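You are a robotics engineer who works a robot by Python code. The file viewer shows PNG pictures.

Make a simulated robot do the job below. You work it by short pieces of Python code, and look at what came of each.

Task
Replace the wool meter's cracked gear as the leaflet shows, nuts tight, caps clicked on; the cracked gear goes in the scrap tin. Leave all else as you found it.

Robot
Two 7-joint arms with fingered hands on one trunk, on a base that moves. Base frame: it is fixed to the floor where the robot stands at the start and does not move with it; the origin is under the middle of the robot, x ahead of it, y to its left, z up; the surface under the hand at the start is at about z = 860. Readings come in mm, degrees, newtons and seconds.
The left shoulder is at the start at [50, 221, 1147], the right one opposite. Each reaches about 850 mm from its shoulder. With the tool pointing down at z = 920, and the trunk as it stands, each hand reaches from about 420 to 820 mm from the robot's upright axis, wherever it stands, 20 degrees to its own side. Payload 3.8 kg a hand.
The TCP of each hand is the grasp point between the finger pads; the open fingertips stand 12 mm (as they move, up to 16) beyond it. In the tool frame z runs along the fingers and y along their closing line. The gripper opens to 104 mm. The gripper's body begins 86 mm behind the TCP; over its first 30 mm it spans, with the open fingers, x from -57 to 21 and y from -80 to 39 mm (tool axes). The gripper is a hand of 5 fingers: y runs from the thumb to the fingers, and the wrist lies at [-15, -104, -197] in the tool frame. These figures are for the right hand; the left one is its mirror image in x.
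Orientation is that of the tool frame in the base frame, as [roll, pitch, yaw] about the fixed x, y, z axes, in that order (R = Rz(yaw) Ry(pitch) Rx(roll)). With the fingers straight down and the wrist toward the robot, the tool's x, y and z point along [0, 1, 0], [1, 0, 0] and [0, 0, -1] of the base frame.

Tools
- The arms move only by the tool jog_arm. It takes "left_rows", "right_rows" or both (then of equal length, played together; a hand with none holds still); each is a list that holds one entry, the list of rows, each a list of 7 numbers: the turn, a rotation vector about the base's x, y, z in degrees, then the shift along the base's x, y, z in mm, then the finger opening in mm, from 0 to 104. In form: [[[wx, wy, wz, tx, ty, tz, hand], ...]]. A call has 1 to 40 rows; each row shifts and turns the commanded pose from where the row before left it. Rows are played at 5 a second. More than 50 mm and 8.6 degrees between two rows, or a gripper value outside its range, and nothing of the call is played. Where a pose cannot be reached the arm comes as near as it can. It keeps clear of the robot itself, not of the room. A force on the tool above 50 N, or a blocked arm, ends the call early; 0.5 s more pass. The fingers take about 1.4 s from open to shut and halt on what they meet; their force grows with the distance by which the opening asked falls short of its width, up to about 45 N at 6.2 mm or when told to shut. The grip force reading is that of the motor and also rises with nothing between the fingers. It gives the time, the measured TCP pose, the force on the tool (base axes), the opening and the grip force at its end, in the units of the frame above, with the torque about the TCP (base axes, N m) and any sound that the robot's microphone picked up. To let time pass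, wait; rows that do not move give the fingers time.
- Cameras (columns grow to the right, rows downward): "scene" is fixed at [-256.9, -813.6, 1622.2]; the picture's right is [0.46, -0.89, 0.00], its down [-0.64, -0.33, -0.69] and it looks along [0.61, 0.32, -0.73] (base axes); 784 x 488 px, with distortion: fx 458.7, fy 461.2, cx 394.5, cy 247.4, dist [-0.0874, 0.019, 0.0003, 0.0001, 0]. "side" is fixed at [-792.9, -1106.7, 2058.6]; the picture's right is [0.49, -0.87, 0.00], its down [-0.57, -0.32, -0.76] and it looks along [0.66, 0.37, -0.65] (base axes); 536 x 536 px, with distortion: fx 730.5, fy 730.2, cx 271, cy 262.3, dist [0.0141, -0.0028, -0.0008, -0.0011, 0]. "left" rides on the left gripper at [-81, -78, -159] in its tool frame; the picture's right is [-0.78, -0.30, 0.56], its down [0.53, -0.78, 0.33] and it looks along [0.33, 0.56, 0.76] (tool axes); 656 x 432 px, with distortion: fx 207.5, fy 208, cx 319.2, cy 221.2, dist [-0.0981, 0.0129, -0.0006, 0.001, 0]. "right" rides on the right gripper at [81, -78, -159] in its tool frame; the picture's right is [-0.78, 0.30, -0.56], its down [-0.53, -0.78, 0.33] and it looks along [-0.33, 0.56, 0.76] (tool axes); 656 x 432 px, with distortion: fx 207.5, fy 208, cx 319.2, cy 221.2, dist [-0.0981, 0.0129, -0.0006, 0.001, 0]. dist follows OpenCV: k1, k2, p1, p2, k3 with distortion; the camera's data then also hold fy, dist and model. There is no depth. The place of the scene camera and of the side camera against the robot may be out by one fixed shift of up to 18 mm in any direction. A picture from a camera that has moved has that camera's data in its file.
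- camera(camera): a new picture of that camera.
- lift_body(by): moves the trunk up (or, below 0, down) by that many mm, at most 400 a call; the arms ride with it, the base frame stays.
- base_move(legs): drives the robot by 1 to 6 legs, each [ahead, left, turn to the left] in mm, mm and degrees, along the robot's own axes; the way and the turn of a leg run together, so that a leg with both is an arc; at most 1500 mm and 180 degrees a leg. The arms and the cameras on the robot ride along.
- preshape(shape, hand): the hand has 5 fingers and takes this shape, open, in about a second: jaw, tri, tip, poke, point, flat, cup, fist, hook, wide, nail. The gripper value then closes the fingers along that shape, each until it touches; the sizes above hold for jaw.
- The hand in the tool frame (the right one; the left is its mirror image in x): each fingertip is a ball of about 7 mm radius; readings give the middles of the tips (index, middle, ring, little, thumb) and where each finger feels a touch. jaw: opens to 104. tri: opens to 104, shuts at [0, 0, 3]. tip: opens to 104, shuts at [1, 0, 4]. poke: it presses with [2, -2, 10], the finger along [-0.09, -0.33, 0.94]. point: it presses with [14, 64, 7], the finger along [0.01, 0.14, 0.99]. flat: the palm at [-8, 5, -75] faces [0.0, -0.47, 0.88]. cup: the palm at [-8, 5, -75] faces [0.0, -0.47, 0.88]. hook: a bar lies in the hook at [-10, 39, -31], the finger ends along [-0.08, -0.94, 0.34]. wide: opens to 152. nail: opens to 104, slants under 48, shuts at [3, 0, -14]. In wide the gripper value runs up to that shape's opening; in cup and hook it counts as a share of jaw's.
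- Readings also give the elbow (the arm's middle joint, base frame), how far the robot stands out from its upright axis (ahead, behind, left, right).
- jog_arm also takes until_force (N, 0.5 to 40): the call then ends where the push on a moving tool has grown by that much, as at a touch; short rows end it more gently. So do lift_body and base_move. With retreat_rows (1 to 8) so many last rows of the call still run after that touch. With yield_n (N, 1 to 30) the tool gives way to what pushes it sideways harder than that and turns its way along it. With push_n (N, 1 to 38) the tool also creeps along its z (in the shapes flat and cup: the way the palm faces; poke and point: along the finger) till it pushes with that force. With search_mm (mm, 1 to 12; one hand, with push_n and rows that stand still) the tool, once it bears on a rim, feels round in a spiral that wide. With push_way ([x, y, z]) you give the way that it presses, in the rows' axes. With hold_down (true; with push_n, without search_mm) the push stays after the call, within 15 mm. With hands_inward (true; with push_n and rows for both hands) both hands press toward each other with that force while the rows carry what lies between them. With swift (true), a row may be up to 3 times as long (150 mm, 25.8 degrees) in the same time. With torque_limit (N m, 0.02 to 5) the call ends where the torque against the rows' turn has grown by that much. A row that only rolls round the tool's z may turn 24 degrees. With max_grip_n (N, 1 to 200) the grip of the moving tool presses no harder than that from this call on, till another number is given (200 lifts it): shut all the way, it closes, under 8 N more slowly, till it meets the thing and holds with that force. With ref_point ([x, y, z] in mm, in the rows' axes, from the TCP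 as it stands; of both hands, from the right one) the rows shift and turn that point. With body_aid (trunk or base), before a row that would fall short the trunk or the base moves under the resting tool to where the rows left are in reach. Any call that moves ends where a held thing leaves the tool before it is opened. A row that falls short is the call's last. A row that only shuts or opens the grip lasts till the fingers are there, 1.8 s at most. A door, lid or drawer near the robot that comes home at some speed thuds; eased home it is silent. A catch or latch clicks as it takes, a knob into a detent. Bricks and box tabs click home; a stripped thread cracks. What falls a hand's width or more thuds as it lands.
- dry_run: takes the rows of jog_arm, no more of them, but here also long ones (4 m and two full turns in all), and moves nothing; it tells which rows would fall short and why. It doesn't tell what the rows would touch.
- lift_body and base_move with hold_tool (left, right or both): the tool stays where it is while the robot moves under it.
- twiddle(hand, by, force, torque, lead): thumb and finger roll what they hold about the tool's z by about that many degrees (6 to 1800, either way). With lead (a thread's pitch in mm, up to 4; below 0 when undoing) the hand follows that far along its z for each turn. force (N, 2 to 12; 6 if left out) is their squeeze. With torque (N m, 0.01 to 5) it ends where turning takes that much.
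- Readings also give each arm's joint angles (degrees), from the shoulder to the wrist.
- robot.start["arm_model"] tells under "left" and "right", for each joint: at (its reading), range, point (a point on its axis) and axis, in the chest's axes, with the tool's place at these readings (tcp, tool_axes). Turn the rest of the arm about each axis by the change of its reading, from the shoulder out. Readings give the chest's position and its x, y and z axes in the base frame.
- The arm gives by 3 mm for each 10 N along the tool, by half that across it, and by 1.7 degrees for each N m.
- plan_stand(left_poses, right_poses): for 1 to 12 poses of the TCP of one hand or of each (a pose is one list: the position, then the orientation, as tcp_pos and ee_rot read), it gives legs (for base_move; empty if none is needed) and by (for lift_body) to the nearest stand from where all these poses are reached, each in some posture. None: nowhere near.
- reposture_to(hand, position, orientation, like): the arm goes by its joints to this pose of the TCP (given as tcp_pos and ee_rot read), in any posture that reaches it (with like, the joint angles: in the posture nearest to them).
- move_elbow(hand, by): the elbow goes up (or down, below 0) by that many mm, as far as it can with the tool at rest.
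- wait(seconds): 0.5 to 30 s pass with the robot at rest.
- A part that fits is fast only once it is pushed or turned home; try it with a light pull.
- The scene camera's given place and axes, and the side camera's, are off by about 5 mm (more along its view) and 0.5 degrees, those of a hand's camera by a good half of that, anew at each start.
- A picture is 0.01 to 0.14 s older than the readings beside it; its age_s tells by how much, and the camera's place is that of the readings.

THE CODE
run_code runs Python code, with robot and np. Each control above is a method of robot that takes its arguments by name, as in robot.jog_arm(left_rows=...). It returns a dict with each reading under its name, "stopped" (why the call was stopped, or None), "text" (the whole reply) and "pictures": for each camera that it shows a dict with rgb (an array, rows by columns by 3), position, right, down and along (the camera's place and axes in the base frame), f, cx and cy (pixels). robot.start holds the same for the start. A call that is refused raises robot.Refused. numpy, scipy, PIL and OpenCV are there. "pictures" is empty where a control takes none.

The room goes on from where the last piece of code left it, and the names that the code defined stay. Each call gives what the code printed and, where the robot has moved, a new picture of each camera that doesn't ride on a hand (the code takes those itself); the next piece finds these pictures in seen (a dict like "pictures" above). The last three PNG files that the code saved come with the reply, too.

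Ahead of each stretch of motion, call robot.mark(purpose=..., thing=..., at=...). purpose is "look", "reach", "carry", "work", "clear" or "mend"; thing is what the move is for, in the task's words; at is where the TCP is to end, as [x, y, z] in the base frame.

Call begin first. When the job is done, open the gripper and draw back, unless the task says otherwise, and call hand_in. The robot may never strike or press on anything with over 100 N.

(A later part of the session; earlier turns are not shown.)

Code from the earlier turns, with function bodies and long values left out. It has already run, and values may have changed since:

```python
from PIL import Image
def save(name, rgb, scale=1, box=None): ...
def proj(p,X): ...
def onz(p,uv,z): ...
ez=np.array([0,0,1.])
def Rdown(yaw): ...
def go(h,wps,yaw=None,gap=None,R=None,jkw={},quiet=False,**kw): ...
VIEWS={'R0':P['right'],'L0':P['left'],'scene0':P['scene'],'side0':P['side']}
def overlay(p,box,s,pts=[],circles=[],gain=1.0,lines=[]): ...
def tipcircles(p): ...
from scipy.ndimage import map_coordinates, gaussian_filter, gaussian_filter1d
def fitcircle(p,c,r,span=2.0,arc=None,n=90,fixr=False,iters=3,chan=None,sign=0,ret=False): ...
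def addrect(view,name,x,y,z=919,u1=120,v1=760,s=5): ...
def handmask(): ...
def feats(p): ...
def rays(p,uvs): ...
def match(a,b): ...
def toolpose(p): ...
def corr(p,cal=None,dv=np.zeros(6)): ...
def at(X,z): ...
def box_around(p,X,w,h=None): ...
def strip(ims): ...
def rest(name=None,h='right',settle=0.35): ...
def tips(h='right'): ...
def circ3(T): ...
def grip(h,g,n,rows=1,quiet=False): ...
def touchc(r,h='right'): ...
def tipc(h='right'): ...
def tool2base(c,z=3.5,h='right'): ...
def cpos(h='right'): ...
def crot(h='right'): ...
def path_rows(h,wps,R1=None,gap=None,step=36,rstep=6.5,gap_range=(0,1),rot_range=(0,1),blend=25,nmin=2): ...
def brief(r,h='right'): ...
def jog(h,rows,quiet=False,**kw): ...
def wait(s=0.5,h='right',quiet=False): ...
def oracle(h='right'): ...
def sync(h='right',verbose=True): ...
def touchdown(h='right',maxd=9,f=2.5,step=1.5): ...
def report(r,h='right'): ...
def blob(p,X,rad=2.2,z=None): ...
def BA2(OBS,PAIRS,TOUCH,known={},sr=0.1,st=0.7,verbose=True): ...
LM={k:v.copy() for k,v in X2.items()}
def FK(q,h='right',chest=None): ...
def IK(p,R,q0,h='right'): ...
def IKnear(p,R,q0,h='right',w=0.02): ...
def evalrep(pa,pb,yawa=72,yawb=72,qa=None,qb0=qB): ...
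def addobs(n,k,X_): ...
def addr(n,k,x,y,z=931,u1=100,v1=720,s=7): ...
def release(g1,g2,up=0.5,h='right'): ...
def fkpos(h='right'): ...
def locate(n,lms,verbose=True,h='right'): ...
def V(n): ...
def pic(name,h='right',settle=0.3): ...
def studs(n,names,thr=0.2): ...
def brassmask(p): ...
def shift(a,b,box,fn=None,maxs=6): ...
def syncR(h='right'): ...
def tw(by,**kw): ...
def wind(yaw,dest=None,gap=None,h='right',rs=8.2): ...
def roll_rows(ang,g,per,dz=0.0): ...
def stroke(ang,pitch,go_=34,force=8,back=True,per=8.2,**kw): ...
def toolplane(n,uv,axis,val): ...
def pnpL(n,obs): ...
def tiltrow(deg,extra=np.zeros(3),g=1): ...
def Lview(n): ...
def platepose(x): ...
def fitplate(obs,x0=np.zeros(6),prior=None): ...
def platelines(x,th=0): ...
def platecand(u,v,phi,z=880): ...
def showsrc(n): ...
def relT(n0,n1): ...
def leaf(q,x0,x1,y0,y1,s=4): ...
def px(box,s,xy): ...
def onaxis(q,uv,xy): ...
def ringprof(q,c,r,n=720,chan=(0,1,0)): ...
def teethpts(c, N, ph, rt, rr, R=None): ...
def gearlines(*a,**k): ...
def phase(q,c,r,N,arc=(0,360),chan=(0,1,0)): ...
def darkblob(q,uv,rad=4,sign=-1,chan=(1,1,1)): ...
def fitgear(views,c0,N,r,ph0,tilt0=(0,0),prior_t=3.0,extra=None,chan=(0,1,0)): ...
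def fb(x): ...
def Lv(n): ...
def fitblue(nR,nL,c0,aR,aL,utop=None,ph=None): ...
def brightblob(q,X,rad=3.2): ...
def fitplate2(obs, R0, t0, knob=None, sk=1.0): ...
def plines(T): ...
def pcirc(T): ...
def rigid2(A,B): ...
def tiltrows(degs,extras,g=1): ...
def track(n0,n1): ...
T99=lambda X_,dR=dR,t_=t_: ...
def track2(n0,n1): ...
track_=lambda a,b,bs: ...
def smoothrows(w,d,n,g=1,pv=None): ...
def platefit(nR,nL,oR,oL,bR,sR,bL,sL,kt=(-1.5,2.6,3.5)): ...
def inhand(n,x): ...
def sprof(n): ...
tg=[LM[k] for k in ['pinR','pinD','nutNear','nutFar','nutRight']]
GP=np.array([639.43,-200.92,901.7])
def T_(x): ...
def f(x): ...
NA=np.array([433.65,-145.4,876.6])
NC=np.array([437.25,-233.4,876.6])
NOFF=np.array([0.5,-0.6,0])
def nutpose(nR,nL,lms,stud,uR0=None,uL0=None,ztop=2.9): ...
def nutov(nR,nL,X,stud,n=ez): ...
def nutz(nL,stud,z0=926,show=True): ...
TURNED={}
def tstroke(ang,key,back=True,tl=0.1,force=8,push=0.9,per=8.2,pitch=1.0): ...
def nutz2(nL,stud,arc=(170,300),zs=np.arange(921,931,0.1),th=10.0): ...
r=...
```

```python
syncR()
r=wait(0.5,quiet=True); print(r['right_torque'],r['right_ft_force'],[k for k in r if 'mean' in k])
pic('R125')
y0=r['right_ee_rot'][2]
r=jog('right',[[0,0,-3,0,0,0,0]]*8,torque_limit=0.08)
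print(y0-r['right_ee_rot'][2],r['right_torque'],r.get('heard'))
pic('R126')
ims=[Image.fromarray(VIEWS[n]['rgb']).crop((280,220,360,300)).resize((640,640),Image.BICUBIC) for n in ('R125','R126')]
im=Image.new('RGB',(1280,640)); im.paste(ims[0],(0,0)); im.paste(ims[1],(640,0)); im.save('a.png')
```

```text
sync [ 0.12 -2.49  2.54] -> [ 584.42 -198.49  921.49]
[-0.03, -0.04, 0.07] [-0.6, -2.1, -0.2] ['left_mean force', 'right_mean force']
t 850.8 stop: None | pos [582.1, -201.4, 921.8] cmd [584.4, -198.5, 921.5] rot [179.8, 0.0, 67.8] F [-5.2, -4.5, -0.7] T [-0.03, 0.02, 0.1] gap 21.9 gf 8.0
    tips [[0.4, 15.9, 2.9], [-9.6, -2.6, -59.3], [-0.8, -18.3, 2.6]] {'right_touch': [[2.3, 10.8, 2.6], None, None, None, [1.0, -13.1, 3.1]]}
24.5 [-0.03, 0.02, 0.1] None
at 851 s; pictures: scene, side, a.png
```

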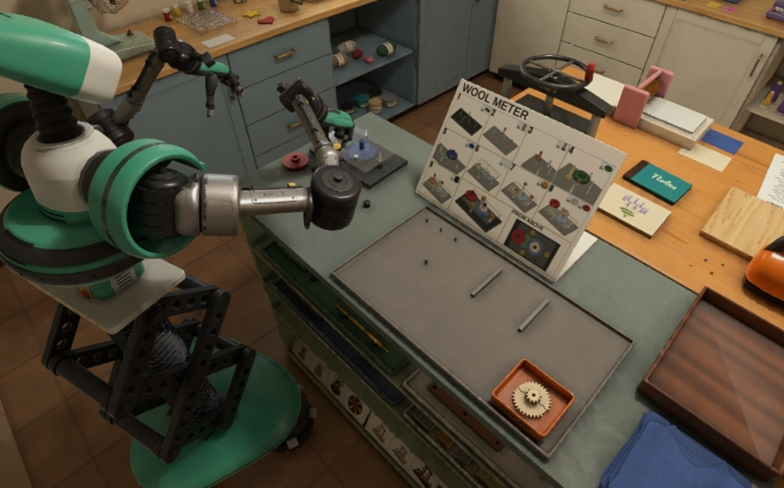

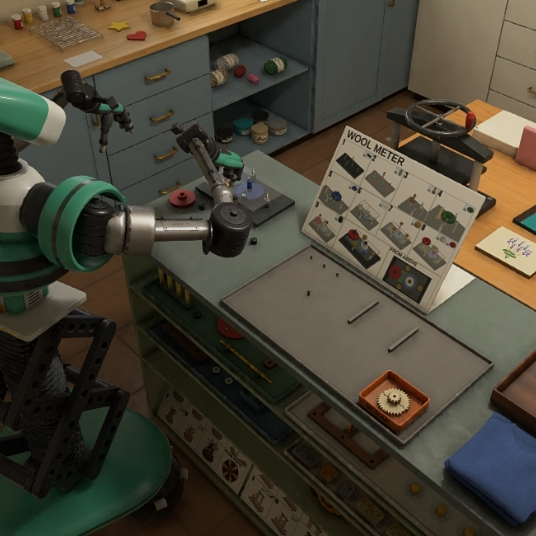

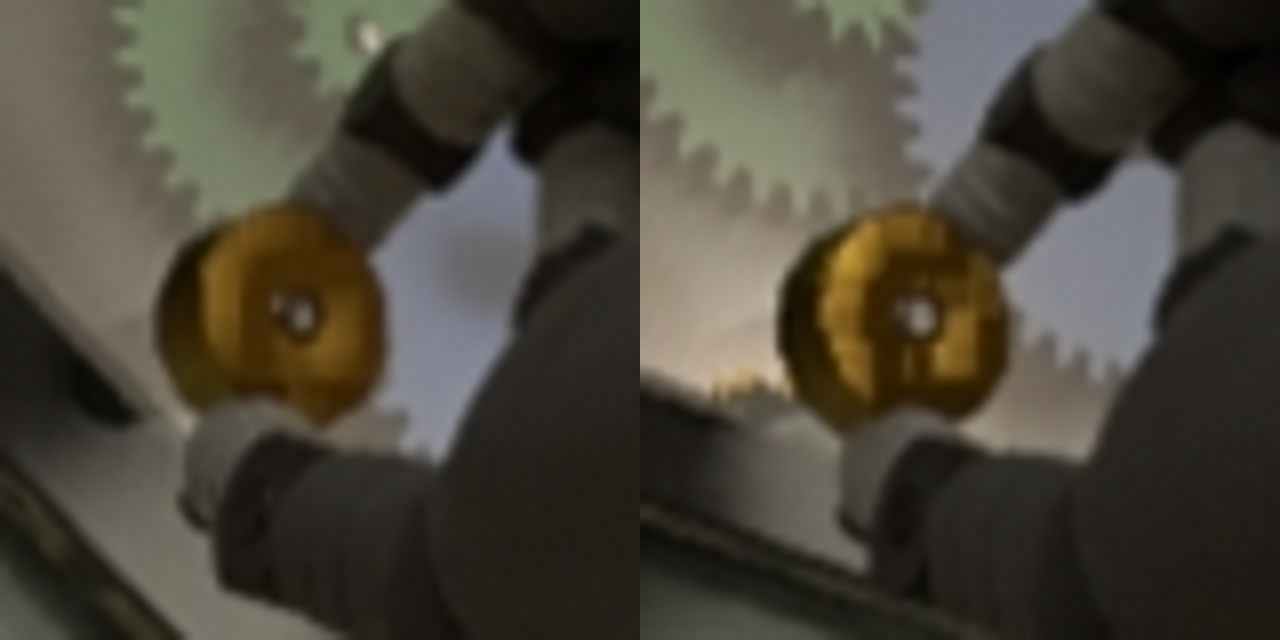

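```python
pic('L126','left',0)
ims=[overlay(Lv(n),(410,10,600,180),4,pts=tg+[GP]) for n in ('L118','L126')]
im=Image.new('RGB',(1520,680)); im.paste(ims[0],(0,0)); im.paste(ims[1],(760,0)); im.save('a.png')
save('c.png',robot.camera(camera='scene')['pictures']['scene']['rgb'],8,(290,110,420,210))
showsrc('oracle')
print(oracle('right').mean(0), fkpos('right'))
r=wait(0.5); print(r['right_mean force'])
```

```text
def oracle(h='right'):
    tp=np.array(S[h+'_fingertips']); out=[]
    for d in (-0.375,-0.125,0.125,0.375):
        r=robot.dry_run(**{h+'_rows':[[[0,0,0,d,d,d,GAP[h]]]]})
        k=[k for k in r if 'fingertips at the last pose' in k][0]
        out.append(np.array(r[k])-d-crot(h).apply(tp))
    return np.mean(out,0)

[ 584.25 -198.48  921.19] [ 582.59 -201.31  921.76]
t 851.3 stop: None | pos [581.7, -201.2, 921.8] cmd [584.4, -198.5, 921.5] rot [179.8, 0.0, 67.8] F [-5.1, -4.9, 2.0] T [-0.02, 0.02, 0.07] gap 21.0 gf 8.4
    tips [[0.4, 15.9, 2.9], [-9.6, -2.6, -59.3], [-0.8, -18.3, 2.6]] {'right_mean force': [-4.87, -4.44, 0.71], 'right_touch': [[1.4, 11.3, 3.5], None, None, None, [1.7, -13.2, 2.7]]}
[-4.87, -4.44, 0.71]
at 851 s; pictures: scene, side, a.png, c.png
```

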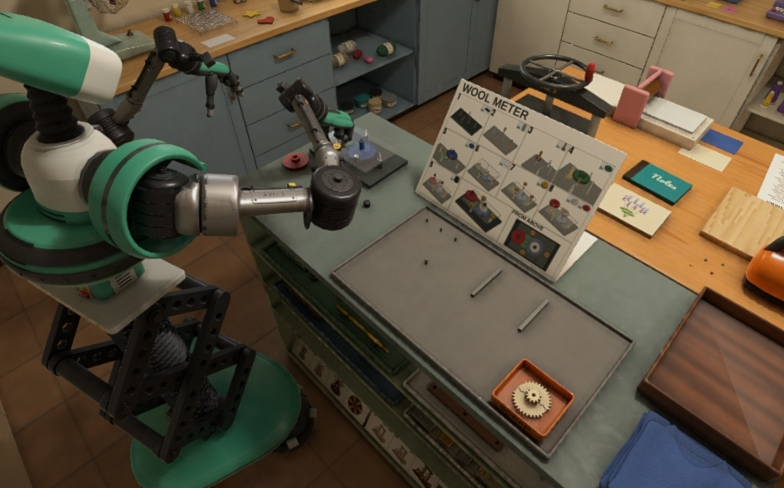

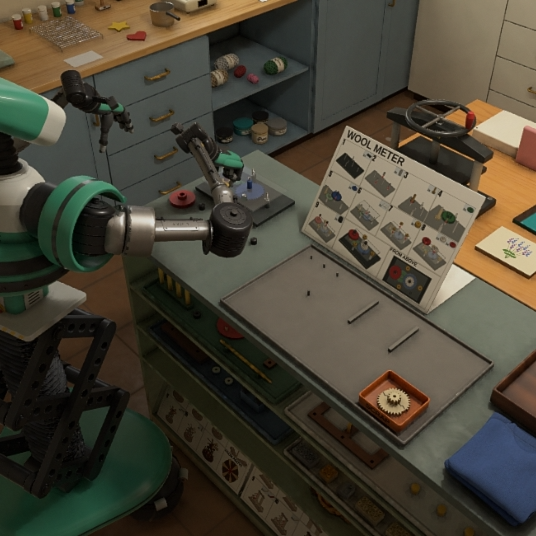

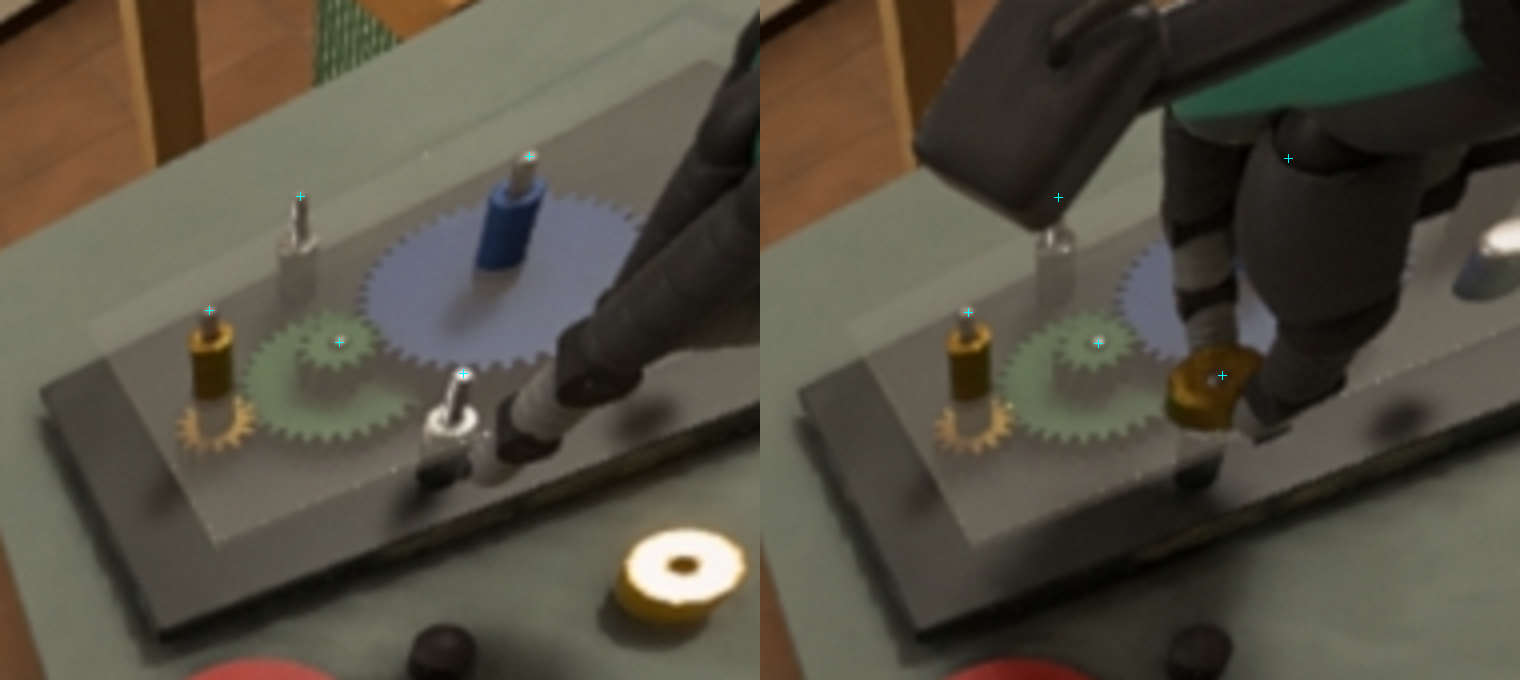

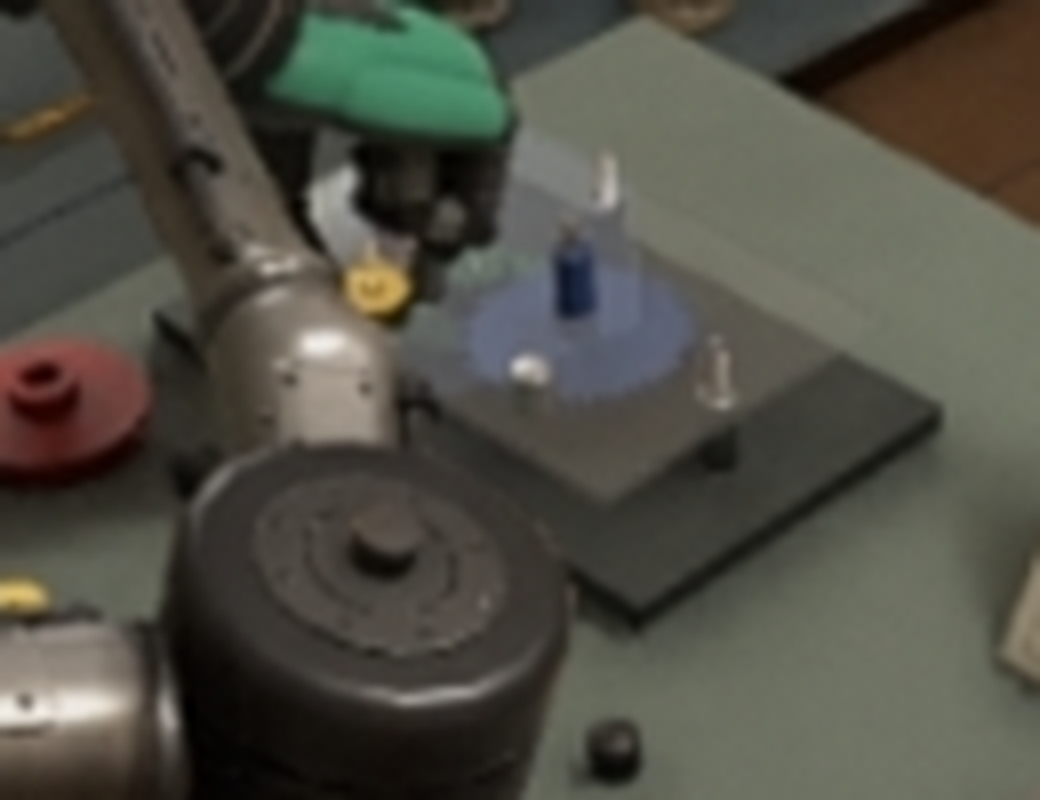

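```python
d=np.array([584.5,-196.0,921.3])-cpos()
r=jog('right',[[0,0,0,0,0,0,34],[0,0,0,*d,34]]+roll_rows(55,34,16))
pic('R127'); pic('L127','left',0)
r=grip('right',0,15)
y0=r['right_ee_rot'][2]
r=jog('right',[[0,0,-3,0,0,0,0]]*8,torque_limit=0.13)
print(y0-r['right_ee_rot'][2],r['right_torque'],r.get('heard'))
pic('R128'); pic('L128','left',0)
ims=[Image.fromarray(VIEWS[n]['rgb']).crop((280,220,360,300)).resize((640,640),Image.BICUBIC) for n in ('R127','R128')]
im=Image.new('RGB',(1280,640)); im.paste(ims[0],(0,0)); im.paste(ims[1],(640,0)); im.save('a.png')
ims=[Image.fromarray(VIEWS[n]['rgb']).crop((495,75,555,135)).resize((660,660),Image.BICUBIC) for n in ('L127','L128')]
im=Image.new('RGB',(1320,660)); im.paste(ims[0],(0,0)); im.paste(ims[1],(660,0)); im.save('b.png')
```

```text
t 854.3 stop: None | pos [585.5, -196.4, 921.5] cmd [584.5, -196.0, 921.3] rot [179.6, 0.0, 123.0] F [0.3, -1.0, 0.5] T [0.0, 0.01, -0.03] gap 32.8 gf 0.1
    tips [[0.1, 23.6, 4.3], [-9.1, -4.7, -46.9], [-0.1, -25.0, 3.5]] {}
t 856.1 stop: None | pos [585.3, -196.8, 921.1] cmd [584.5, -196.0, 921.3] rot [179.5, -0.2, 122.9] F [1.1, 1.2, 0.4] T [0.0, -0.04, 0.03] gap 19.0 gf 14.9
    tips [[0.9, 15.3, 4.0], [-7.5, -3.0, -56.9], [-0.3, -18.2, 2.3]] {'right_mean force': [0.63, 0.42, -0.01], 'right_touch': [[-0.2, 11.7, 4.7], None, None, None, [1.9, -12.6, 2.9]]}
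t 858.8 stop: None | pos [585.7, -200.3, 919.4] cmd [584.5, -196.0, 921.3] rot [179.6, -0.1, 99.1] F [0.4, -3.5, -0.1] T [-0.01, 0.0, 0.14] gap 19.3 gf 15.4
    tips [[2.2, 15.2, 4.0], [-8.7, -2.5, -58.0], [-0.5, -17.7, 1.8]] {'right_touch': [[1.9, 10.6, 3.8], None, None, None, [2.4, -13.2, 2.5]]}
23.80000000000001 [-0.01, 0.0, 0.14] None
at 859 s; pictures: scene, side, a.png, b.png
```

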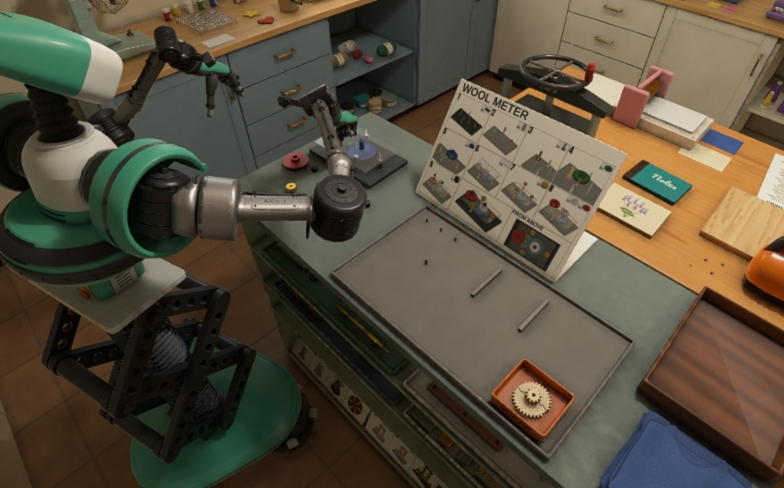

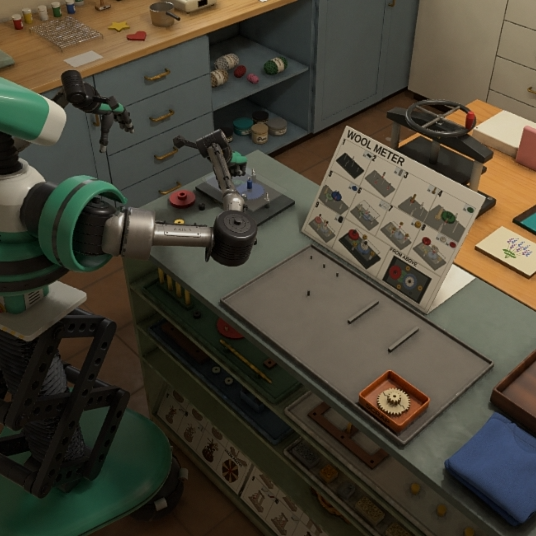

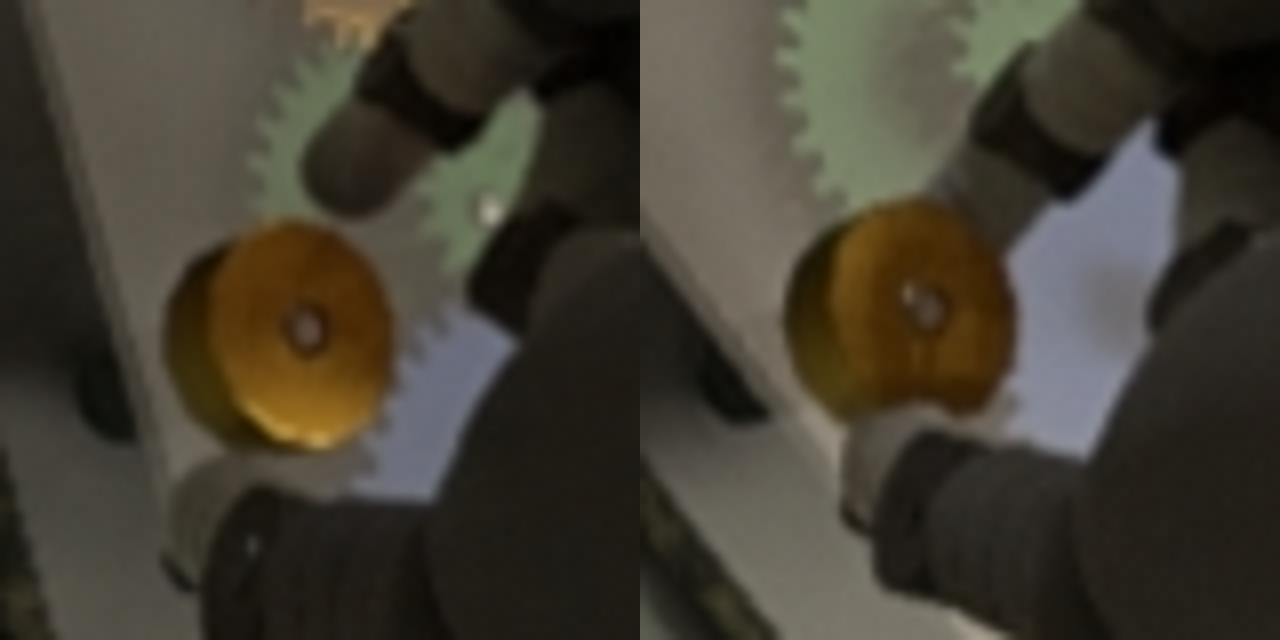

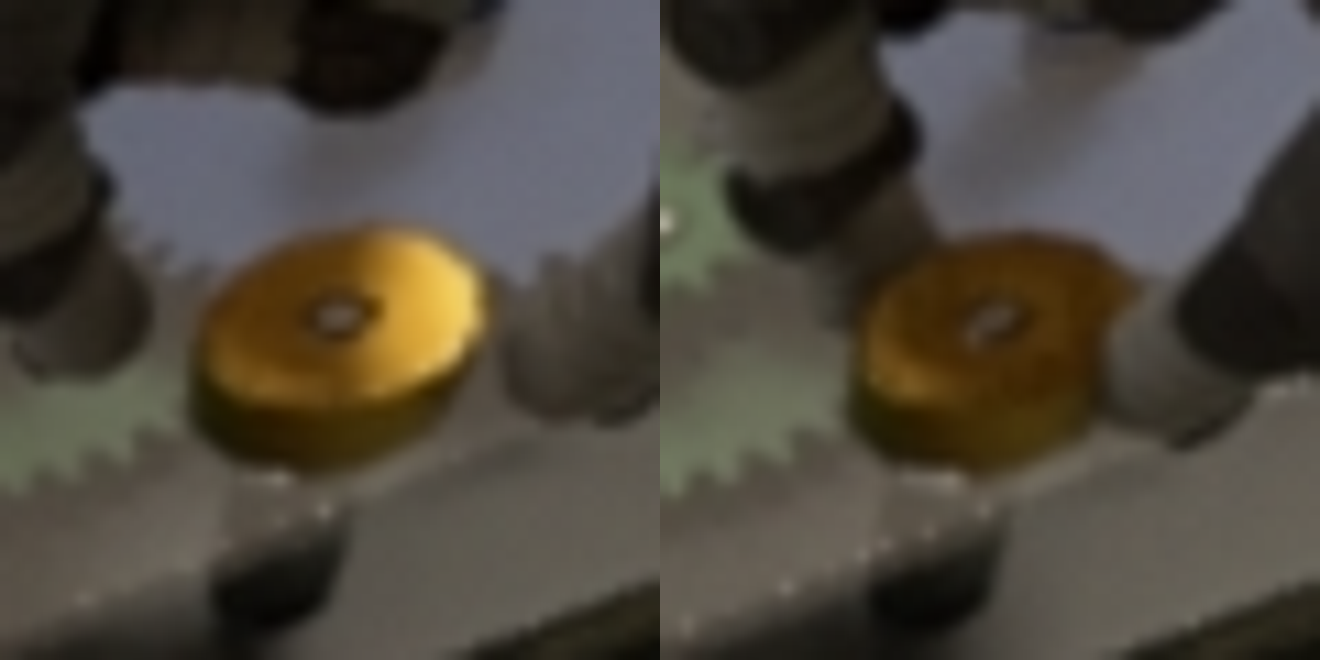

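```python
ims=[Image.fromarray(VIEWS[n]['rgb']).crop((495,75,555,135)).resize((480,480),Image.BICUBIC) for n in ('L2','L10','L127')]
im=Image.new('RGB',(1440,480))
for i,m in enumerate(ims): im.paste(m,(480*i,0))
im.save('b.png')
print(nutz2('L127',LM['nutNear'],(170,240)))
for y in (170,133):
    for P in ([606.9,-316.9,921],[689.5,-225.6,921]):
        w=(Rdown(y)*crot().inv()).as_rotvec(degrees=True)
        d=robot.dry_run(right_rows=[[[*map(float,w),*map(float,np.array(P)-cpos()),40],[0,0,-(130 if y==170 else 95),0,0,0,40]]])
        print(y,P,d['text'][:150].replace('\n',' '))
```

```text
(np.float64(920.5), np.float64(919.7))
170 [606.9, -316.9, 921] every row is in reach right fingertips at the last pose, as now bent (base frame): [[618.0, -327.0, 917.0], [600.0, -320.0, 979.0], [585.0, -330.0, 98
170 [689.5, -225.6, 921] right hand would fall short: row 1, 2 (row 1: the arm is stretched; short by 11.0 mm and 6.0 degrees; another posture of the arm reaches the last pose
133 [606.9, -316.9, 921] every row is in reach right fingertips at the last pose, as now bent (base frame): [[618.0, -328.0, 917.0], [599.0, -320.0, 979.0], [585.0, -329.0, 98
133 [689.5, -225.6, 921] every row is in reach right fingertips at the last pose, as now bent (base frame): [[700.0, -236.0, 917.0], [682.0, -229.0, 979.0], [667.0, -238.0, 98
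at 859 s; pictures: scene, side, b.png
```

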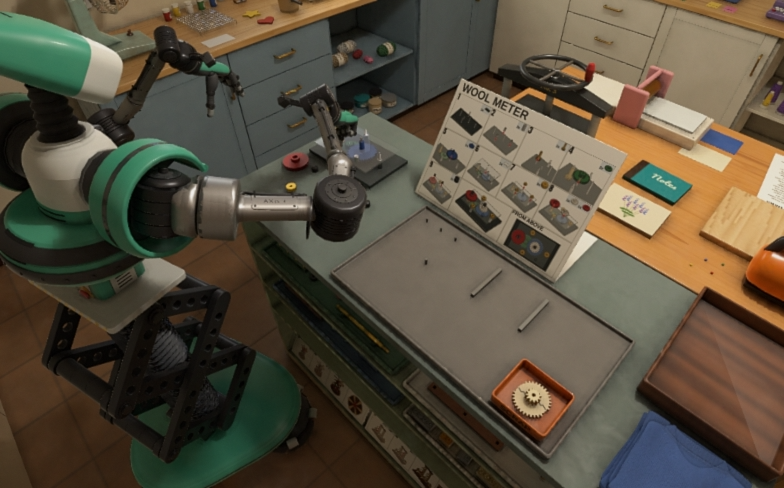

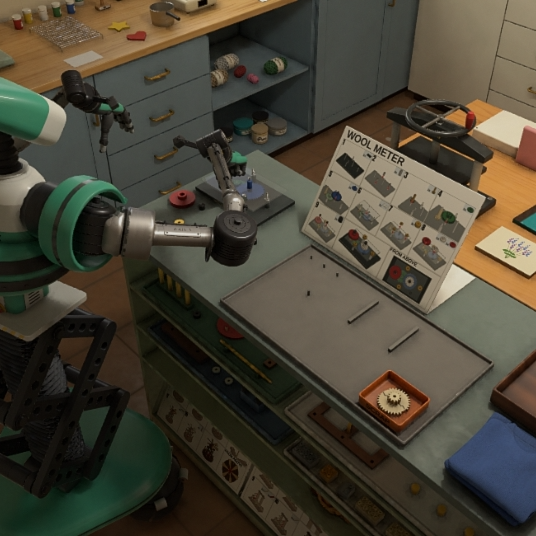

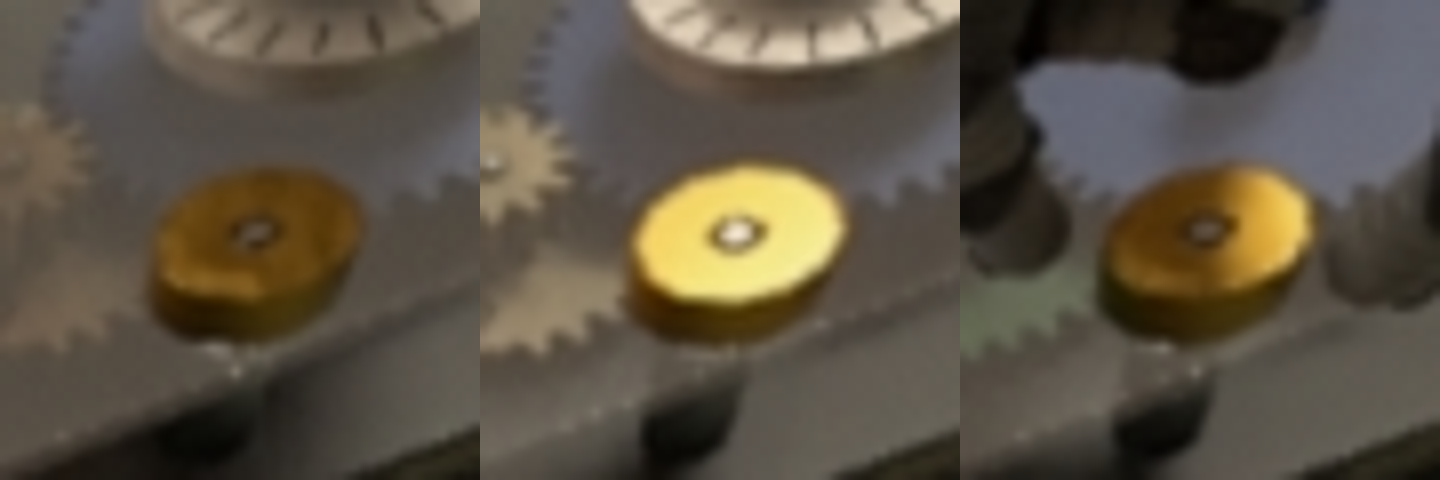

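```python
robot.mark(purpose='clear',thing='nut',at=[584.5,-196.0,945.0])
r=jog('right',[[0,0,0,0,0,0,38]],quiet=True)
tg_=NC-Rdown(150).apply(NOFF)+[0.3,0.3,0]; tg_[2]=874.2
robot.mark(purpose='reach',thing='nut',at=[float(v) for v in tg_])
p=cpos()
r=go('right',[[p[0],p[1],955],[tg_[0],tg_[1],925],tg_],yaw=150,rot_range=(0.1,0.8),blend=[18,30],step=32)
pic('R129'); pic('L129','left',0)
q=V('R129')
lms=[(NA,darkblob(q,proj(q,NA)[0],5)),(NC,darkblob(q,proj(q,NC)[0],5))]
t=locate('R129',lms); print('nut in tool',crot().inv().apply(NC-t).round(2))
overlay(V('R129'),(220,160,380,340),5,circles=[(NC,13.1)],pts=[NA,NC]).save('a.png')
```

```text
t 865.0 stop: None | pos [438.6, -233.0, 874.2] cmd [438.3, -232.8, 874.2] rot [179.6, 0.1, 149.8] F [0.8, -0.4, -0.1] T [0.03, 0.02, 0.01] gap 39.5 gf 0.0
    tips [[-0.6, 26.1, 3.3], [-8.6, -3.6, -47.0], [0.0, -27.9, 3.2]] {}
R129 true tcp [ 437.75 -233.81  872.82] cmd [ 438.28 -232.83  874.2 ] err [-0.53 -0.98 -1.38] res [[0.1, 0.0], [-0.1, 0.2]]
nut in tool [ 0.64  0.11 -3.78]
at 865 s; pictures: scene, side, a.png
```

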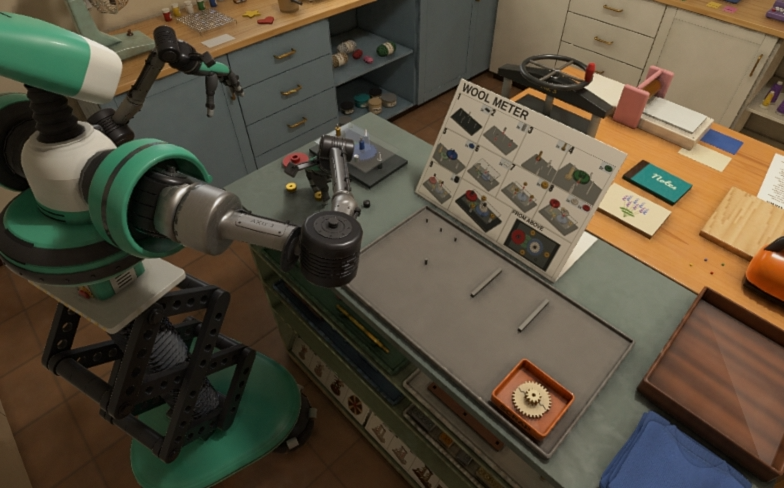

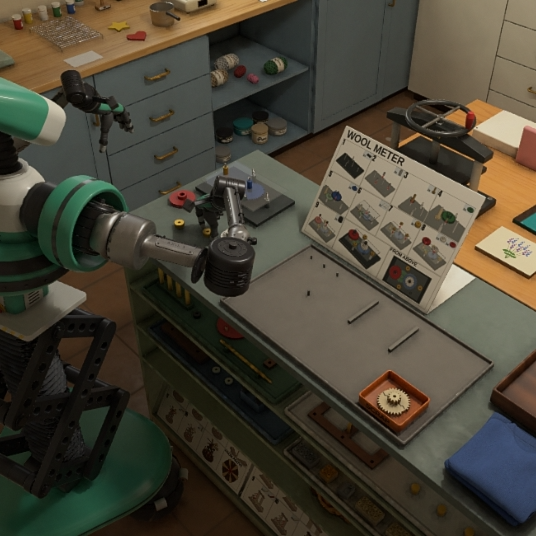

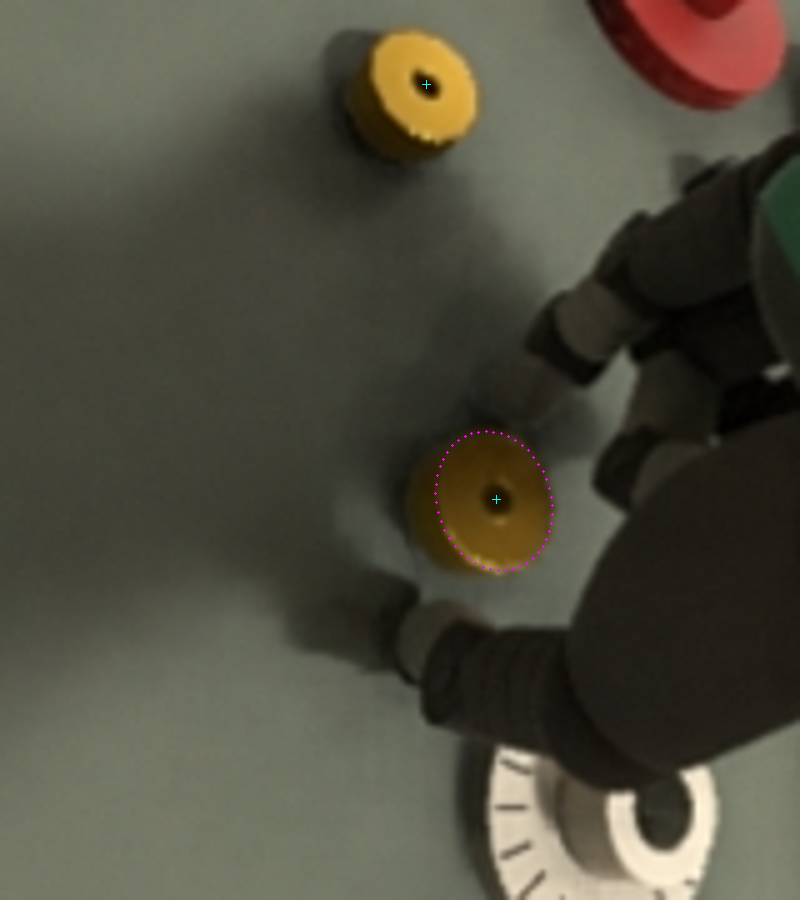

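```python
r=grip('right',0,8)
T_n=LM['nutRight']-Rdown(150).apply([0.9,0.5,0]); T_n[2]=941.3
robot.mark(purpose='carry',thing='nut',at=[float(T_n[0]),float(T_n[1]),924.0])
p=cpos()
r=go('right',[[p[0],p[1],948],[T_n[0],T_n[1],953],T_n],blend=[45,10],step=30)
pic('R130'); pic('L130','left',0)
overlay(V('R130'),(200,130,400,330),5,pts=tg+[GP,NA]).save('a.png')
overlay(Lv('L130'),(540,0,656,100),10,pts=tg+[GP]).save('b.png')
```

```text
t 866.5 stop: None | pos [438.6, -232.9, 874.2] cmd [438.3, -232.8, 874.2] rot [179.6, 0.1, 149.8] F [-0.1, -0.4, -0.4] T [0.0, -0.02, -0.03] gap 18.4 gf 7.6
    tips [[1.0, 16.5, 4.8], [-8.7, -3.5, -51.9], [-0.5, -18.4, 3.0]] {'right_mean force': [0.02, 0.11, -0.23], 'right_touch': [[1.1, 10.9, 3.9], None, None, None, [-0.2, -13.4, 3.5]]}
t 869.4 stop: None | pos [608.1, -317.7, 940.2] cmd [607.4, -317.8, 941.3] rot [179.6, 0.0, 149.8] F [0.3, 0.5, -0.5] T [-0.02, -0.01, 0.02] gap 18.3 gf 8.2
    tips [[1.0, 16.5, 4.8], [-8.6, -1.7, -58.8], [-0.5, -18.4, 3.0]] {'right_touch': [[0.9, 12.0, 4.2], None, None, None, [-0.4, -13.0, 3.2]]}
at 869 s; pictures: scene, side, a.png, b.png
```

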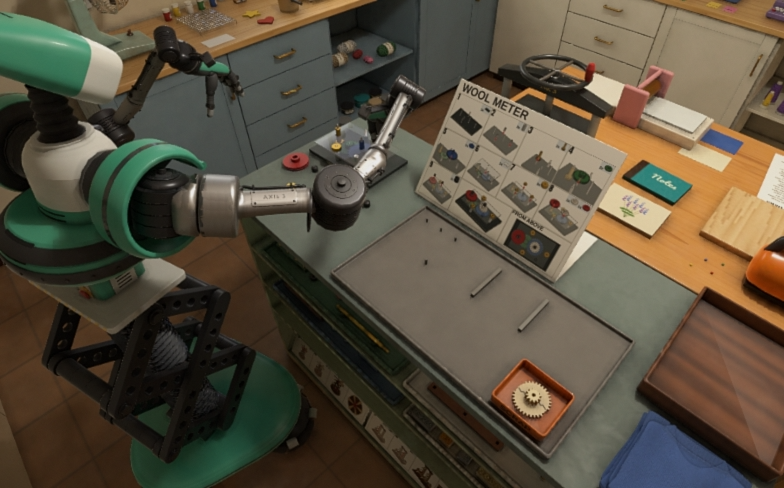

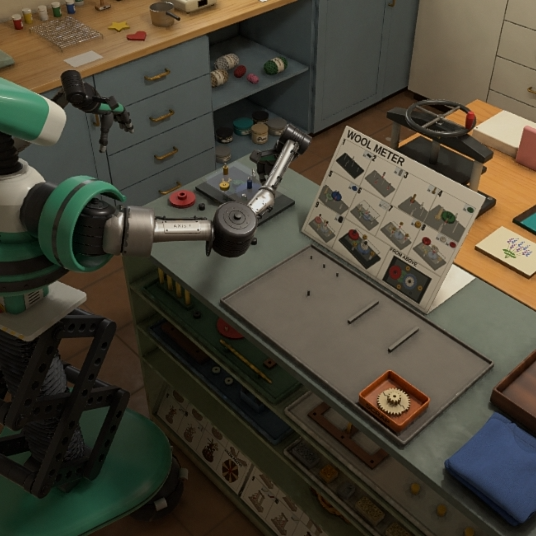

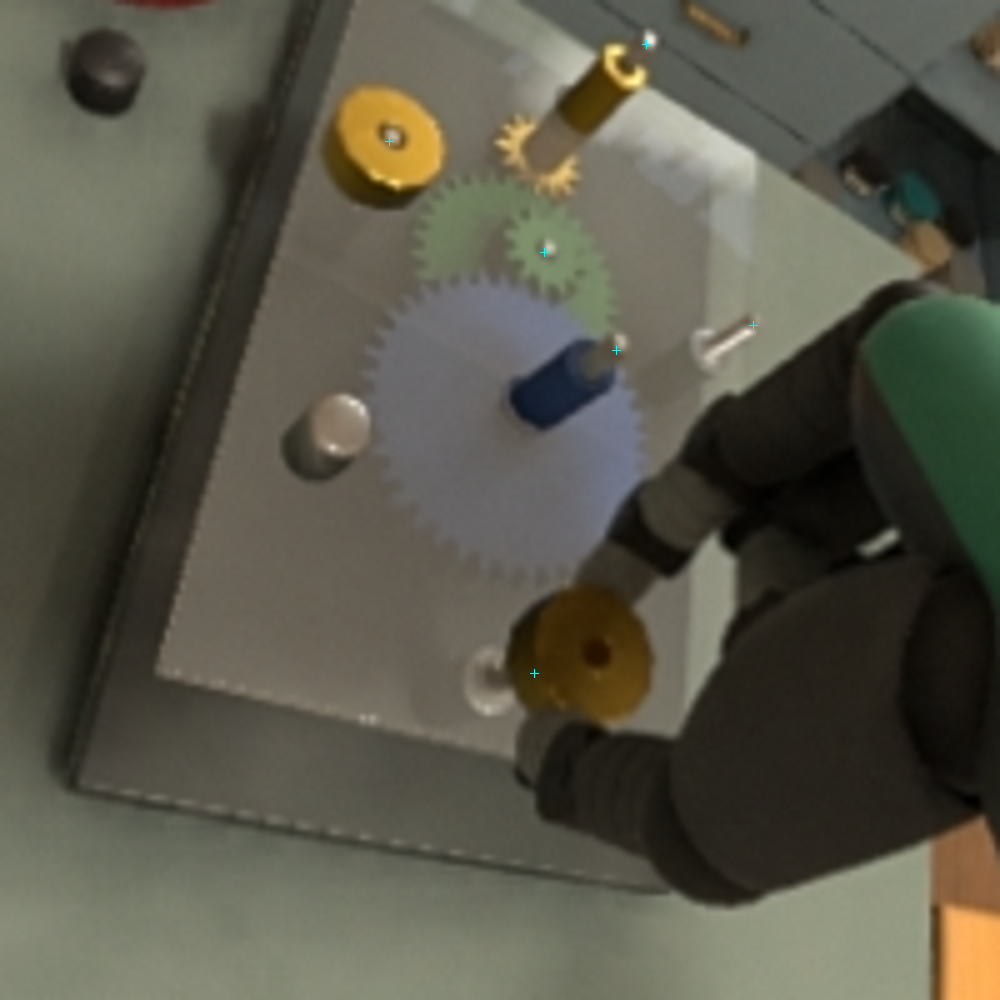

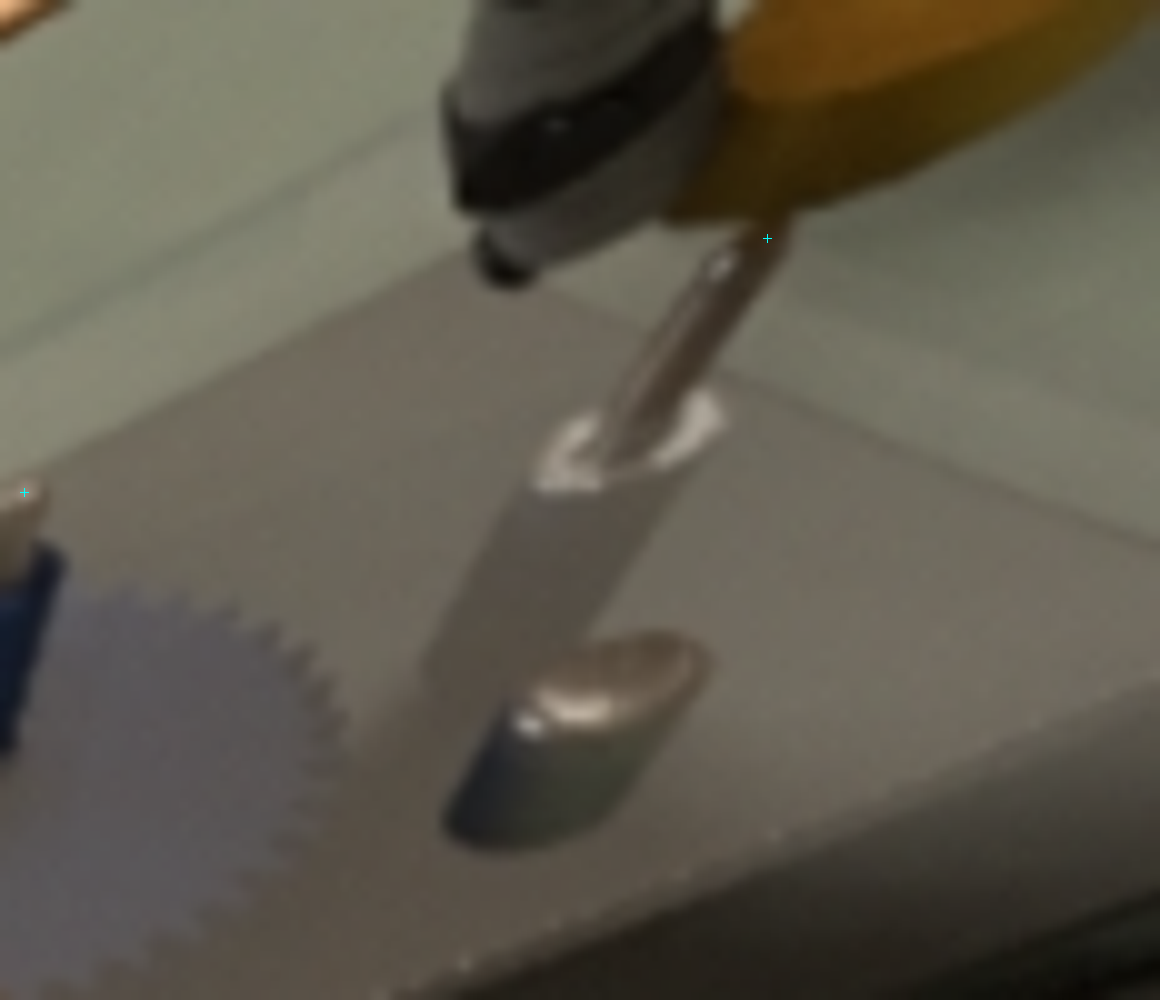

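```python
b=(200,130); q=V('R130')
obs=[(LM['pinR'],px(b,5,(649,41))),(GP,px(b,5,(548,248))),(LM['nutNear'],px(b,5,(392,136))),(LM['pinD'],px(b,5,(617,345))),(LM['nutFar'],px(b,5,(753,321)))]
t=locate('R130',obs); q=V('R130')
u=darkblob(q,px(b,5,(597,653)),5); print(u)
u120=darkblob(V('R120'),u,5); u129=darkblob(V('R129'),u,5); print(u120,u129)
for dz in (2.9,3.4,3.9):
    X=onz(q,u,t[2]+dz); print(dz,X.round(2),(X-LM['nutRight'])[:2].round(2),crot().inv().apply(X-t).round(2))
X=onz(q,u,t[2]+3.4)
st=LM['nutRight']
ims=[overlay(q,(275,230,340,295),11,circles=[(X,13.1),(X-ez*9,13.1),(np.r_[st[:2],903.5],7.5)],pts=[X,st],lines=[(st,st-ez*21)],gain=1.3),
     overlay(Lv('L130'),(585,0,656,65),11,circles=[(X,13.1),(X-ez*9,13.1),(np.r_[st[:2],903.5],7.5)],pts=[X,st],lines=[(st,st-ez*21)],gain=1.3)]
im=Image.new('RGB',(715+781,715)); im.paste(ims[0],(0,0)); im.paste(ims[1],(715,0)); im.save('a.png')
```

```text
R130 true tcp [ 608.26 -317.84  940.89] cmd [ 607.43 -317.78  941.3 ] err [ 0.83 -0.06 -0.41] res [[-0.2, -0.1], [-0.3, 0.1], [-0.0, 0.0], [0.2, -0.0], [0.3, 0.1]]
[318.71 260.02]
[317.92 258.63] [318.93 259.37]
2.9 [ 608.18 -317.67  943.79] [ 1.28 -0.77] [ 0.15  0.11 -2.9 ]
3.4 [ 607.82 -317.75  944.29] [ 0.92 -0.85] [ 0.42 -0.14 -3.4 ]
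3.9 [ 607.47 -317.84  944.79] [ 0.57 -0.94] [ 0.68 -0.39 -3.9 ]
at 869 s; pictures: a.png
```

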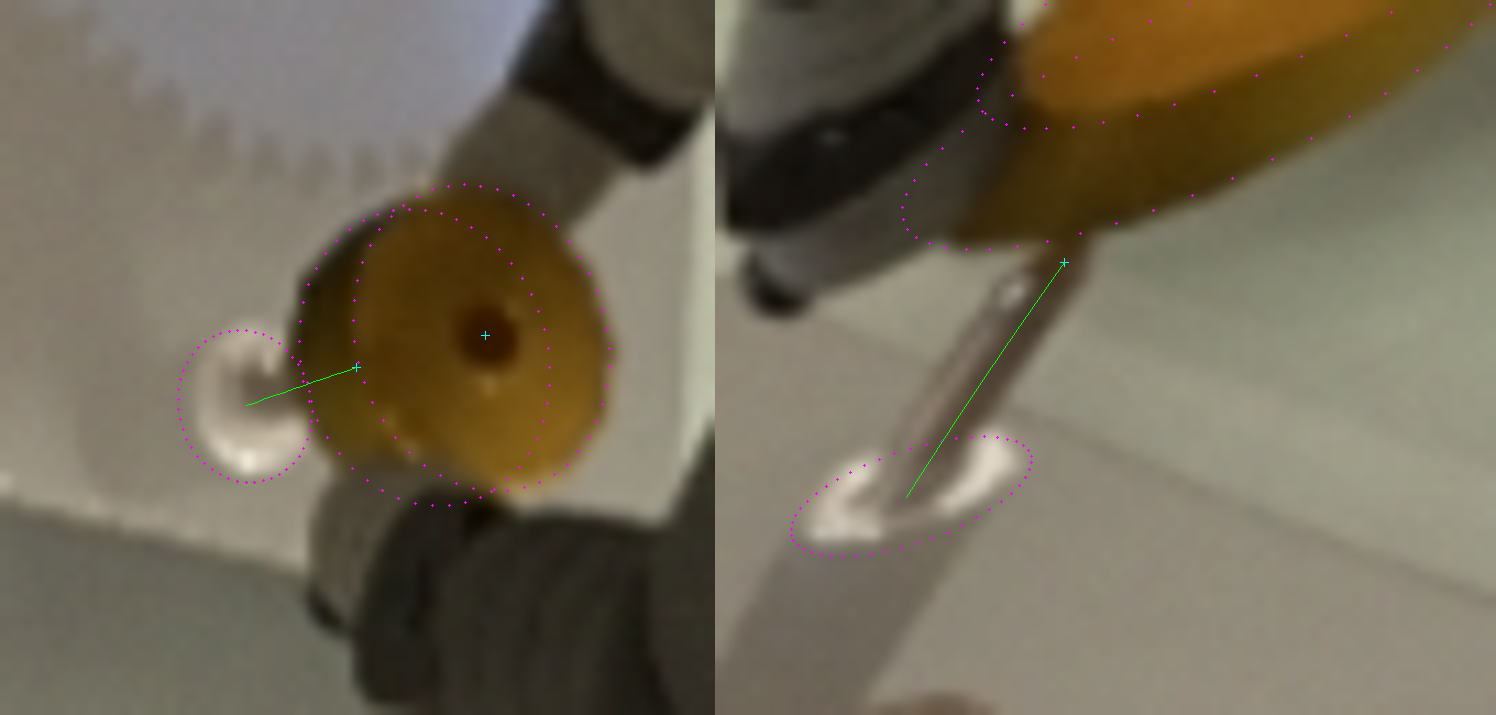

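```python
rows=[[0,0,0,-0.7,0.9,-1,0]]+[[0,0,0,0,0,-1.8,0]]*9
r=jog('right',rows,until_force=3)
sync()
pic('R131'); pic('L131','left',0)
overlay(V('R131'),(260,200,380,320),8,pts=tg).save('a.png')
```

```text
t 871.3 stop: stopped in row 7 (right hand): the force on the tool changed by as much as was asked; the commanded pose now lies on the row's line, as far along as the tool got | pos [606.4, -317.4, 934.1] cmd [606.7, -316.9, 924.1] rot [179.6, 0.1, 149.8] F [-0.6, 0.1, 0.9] T [0.05, -0.01, 0.0] gap 19.1 gf 8.3
    tips [[-0.4, 16.0, 4.5], [-8.6, -1.7, -58.8], [1.2, -18.8, 2.8]] {'right_touch': [[0.3, 10.9, 3.5], None, None, None, [1.2, -14.6, 2.9]], 'stopped in row 7 (right hand)': "the force on the tool changed by as much as was asked; the commanded pose now lies on the row's line, as far along as the tool got"}
sync [-0.11 -0.04 10.03] -> [ 606.62 -316.93  934.13]
at 871 s; pictures: scene, side, a.png
```

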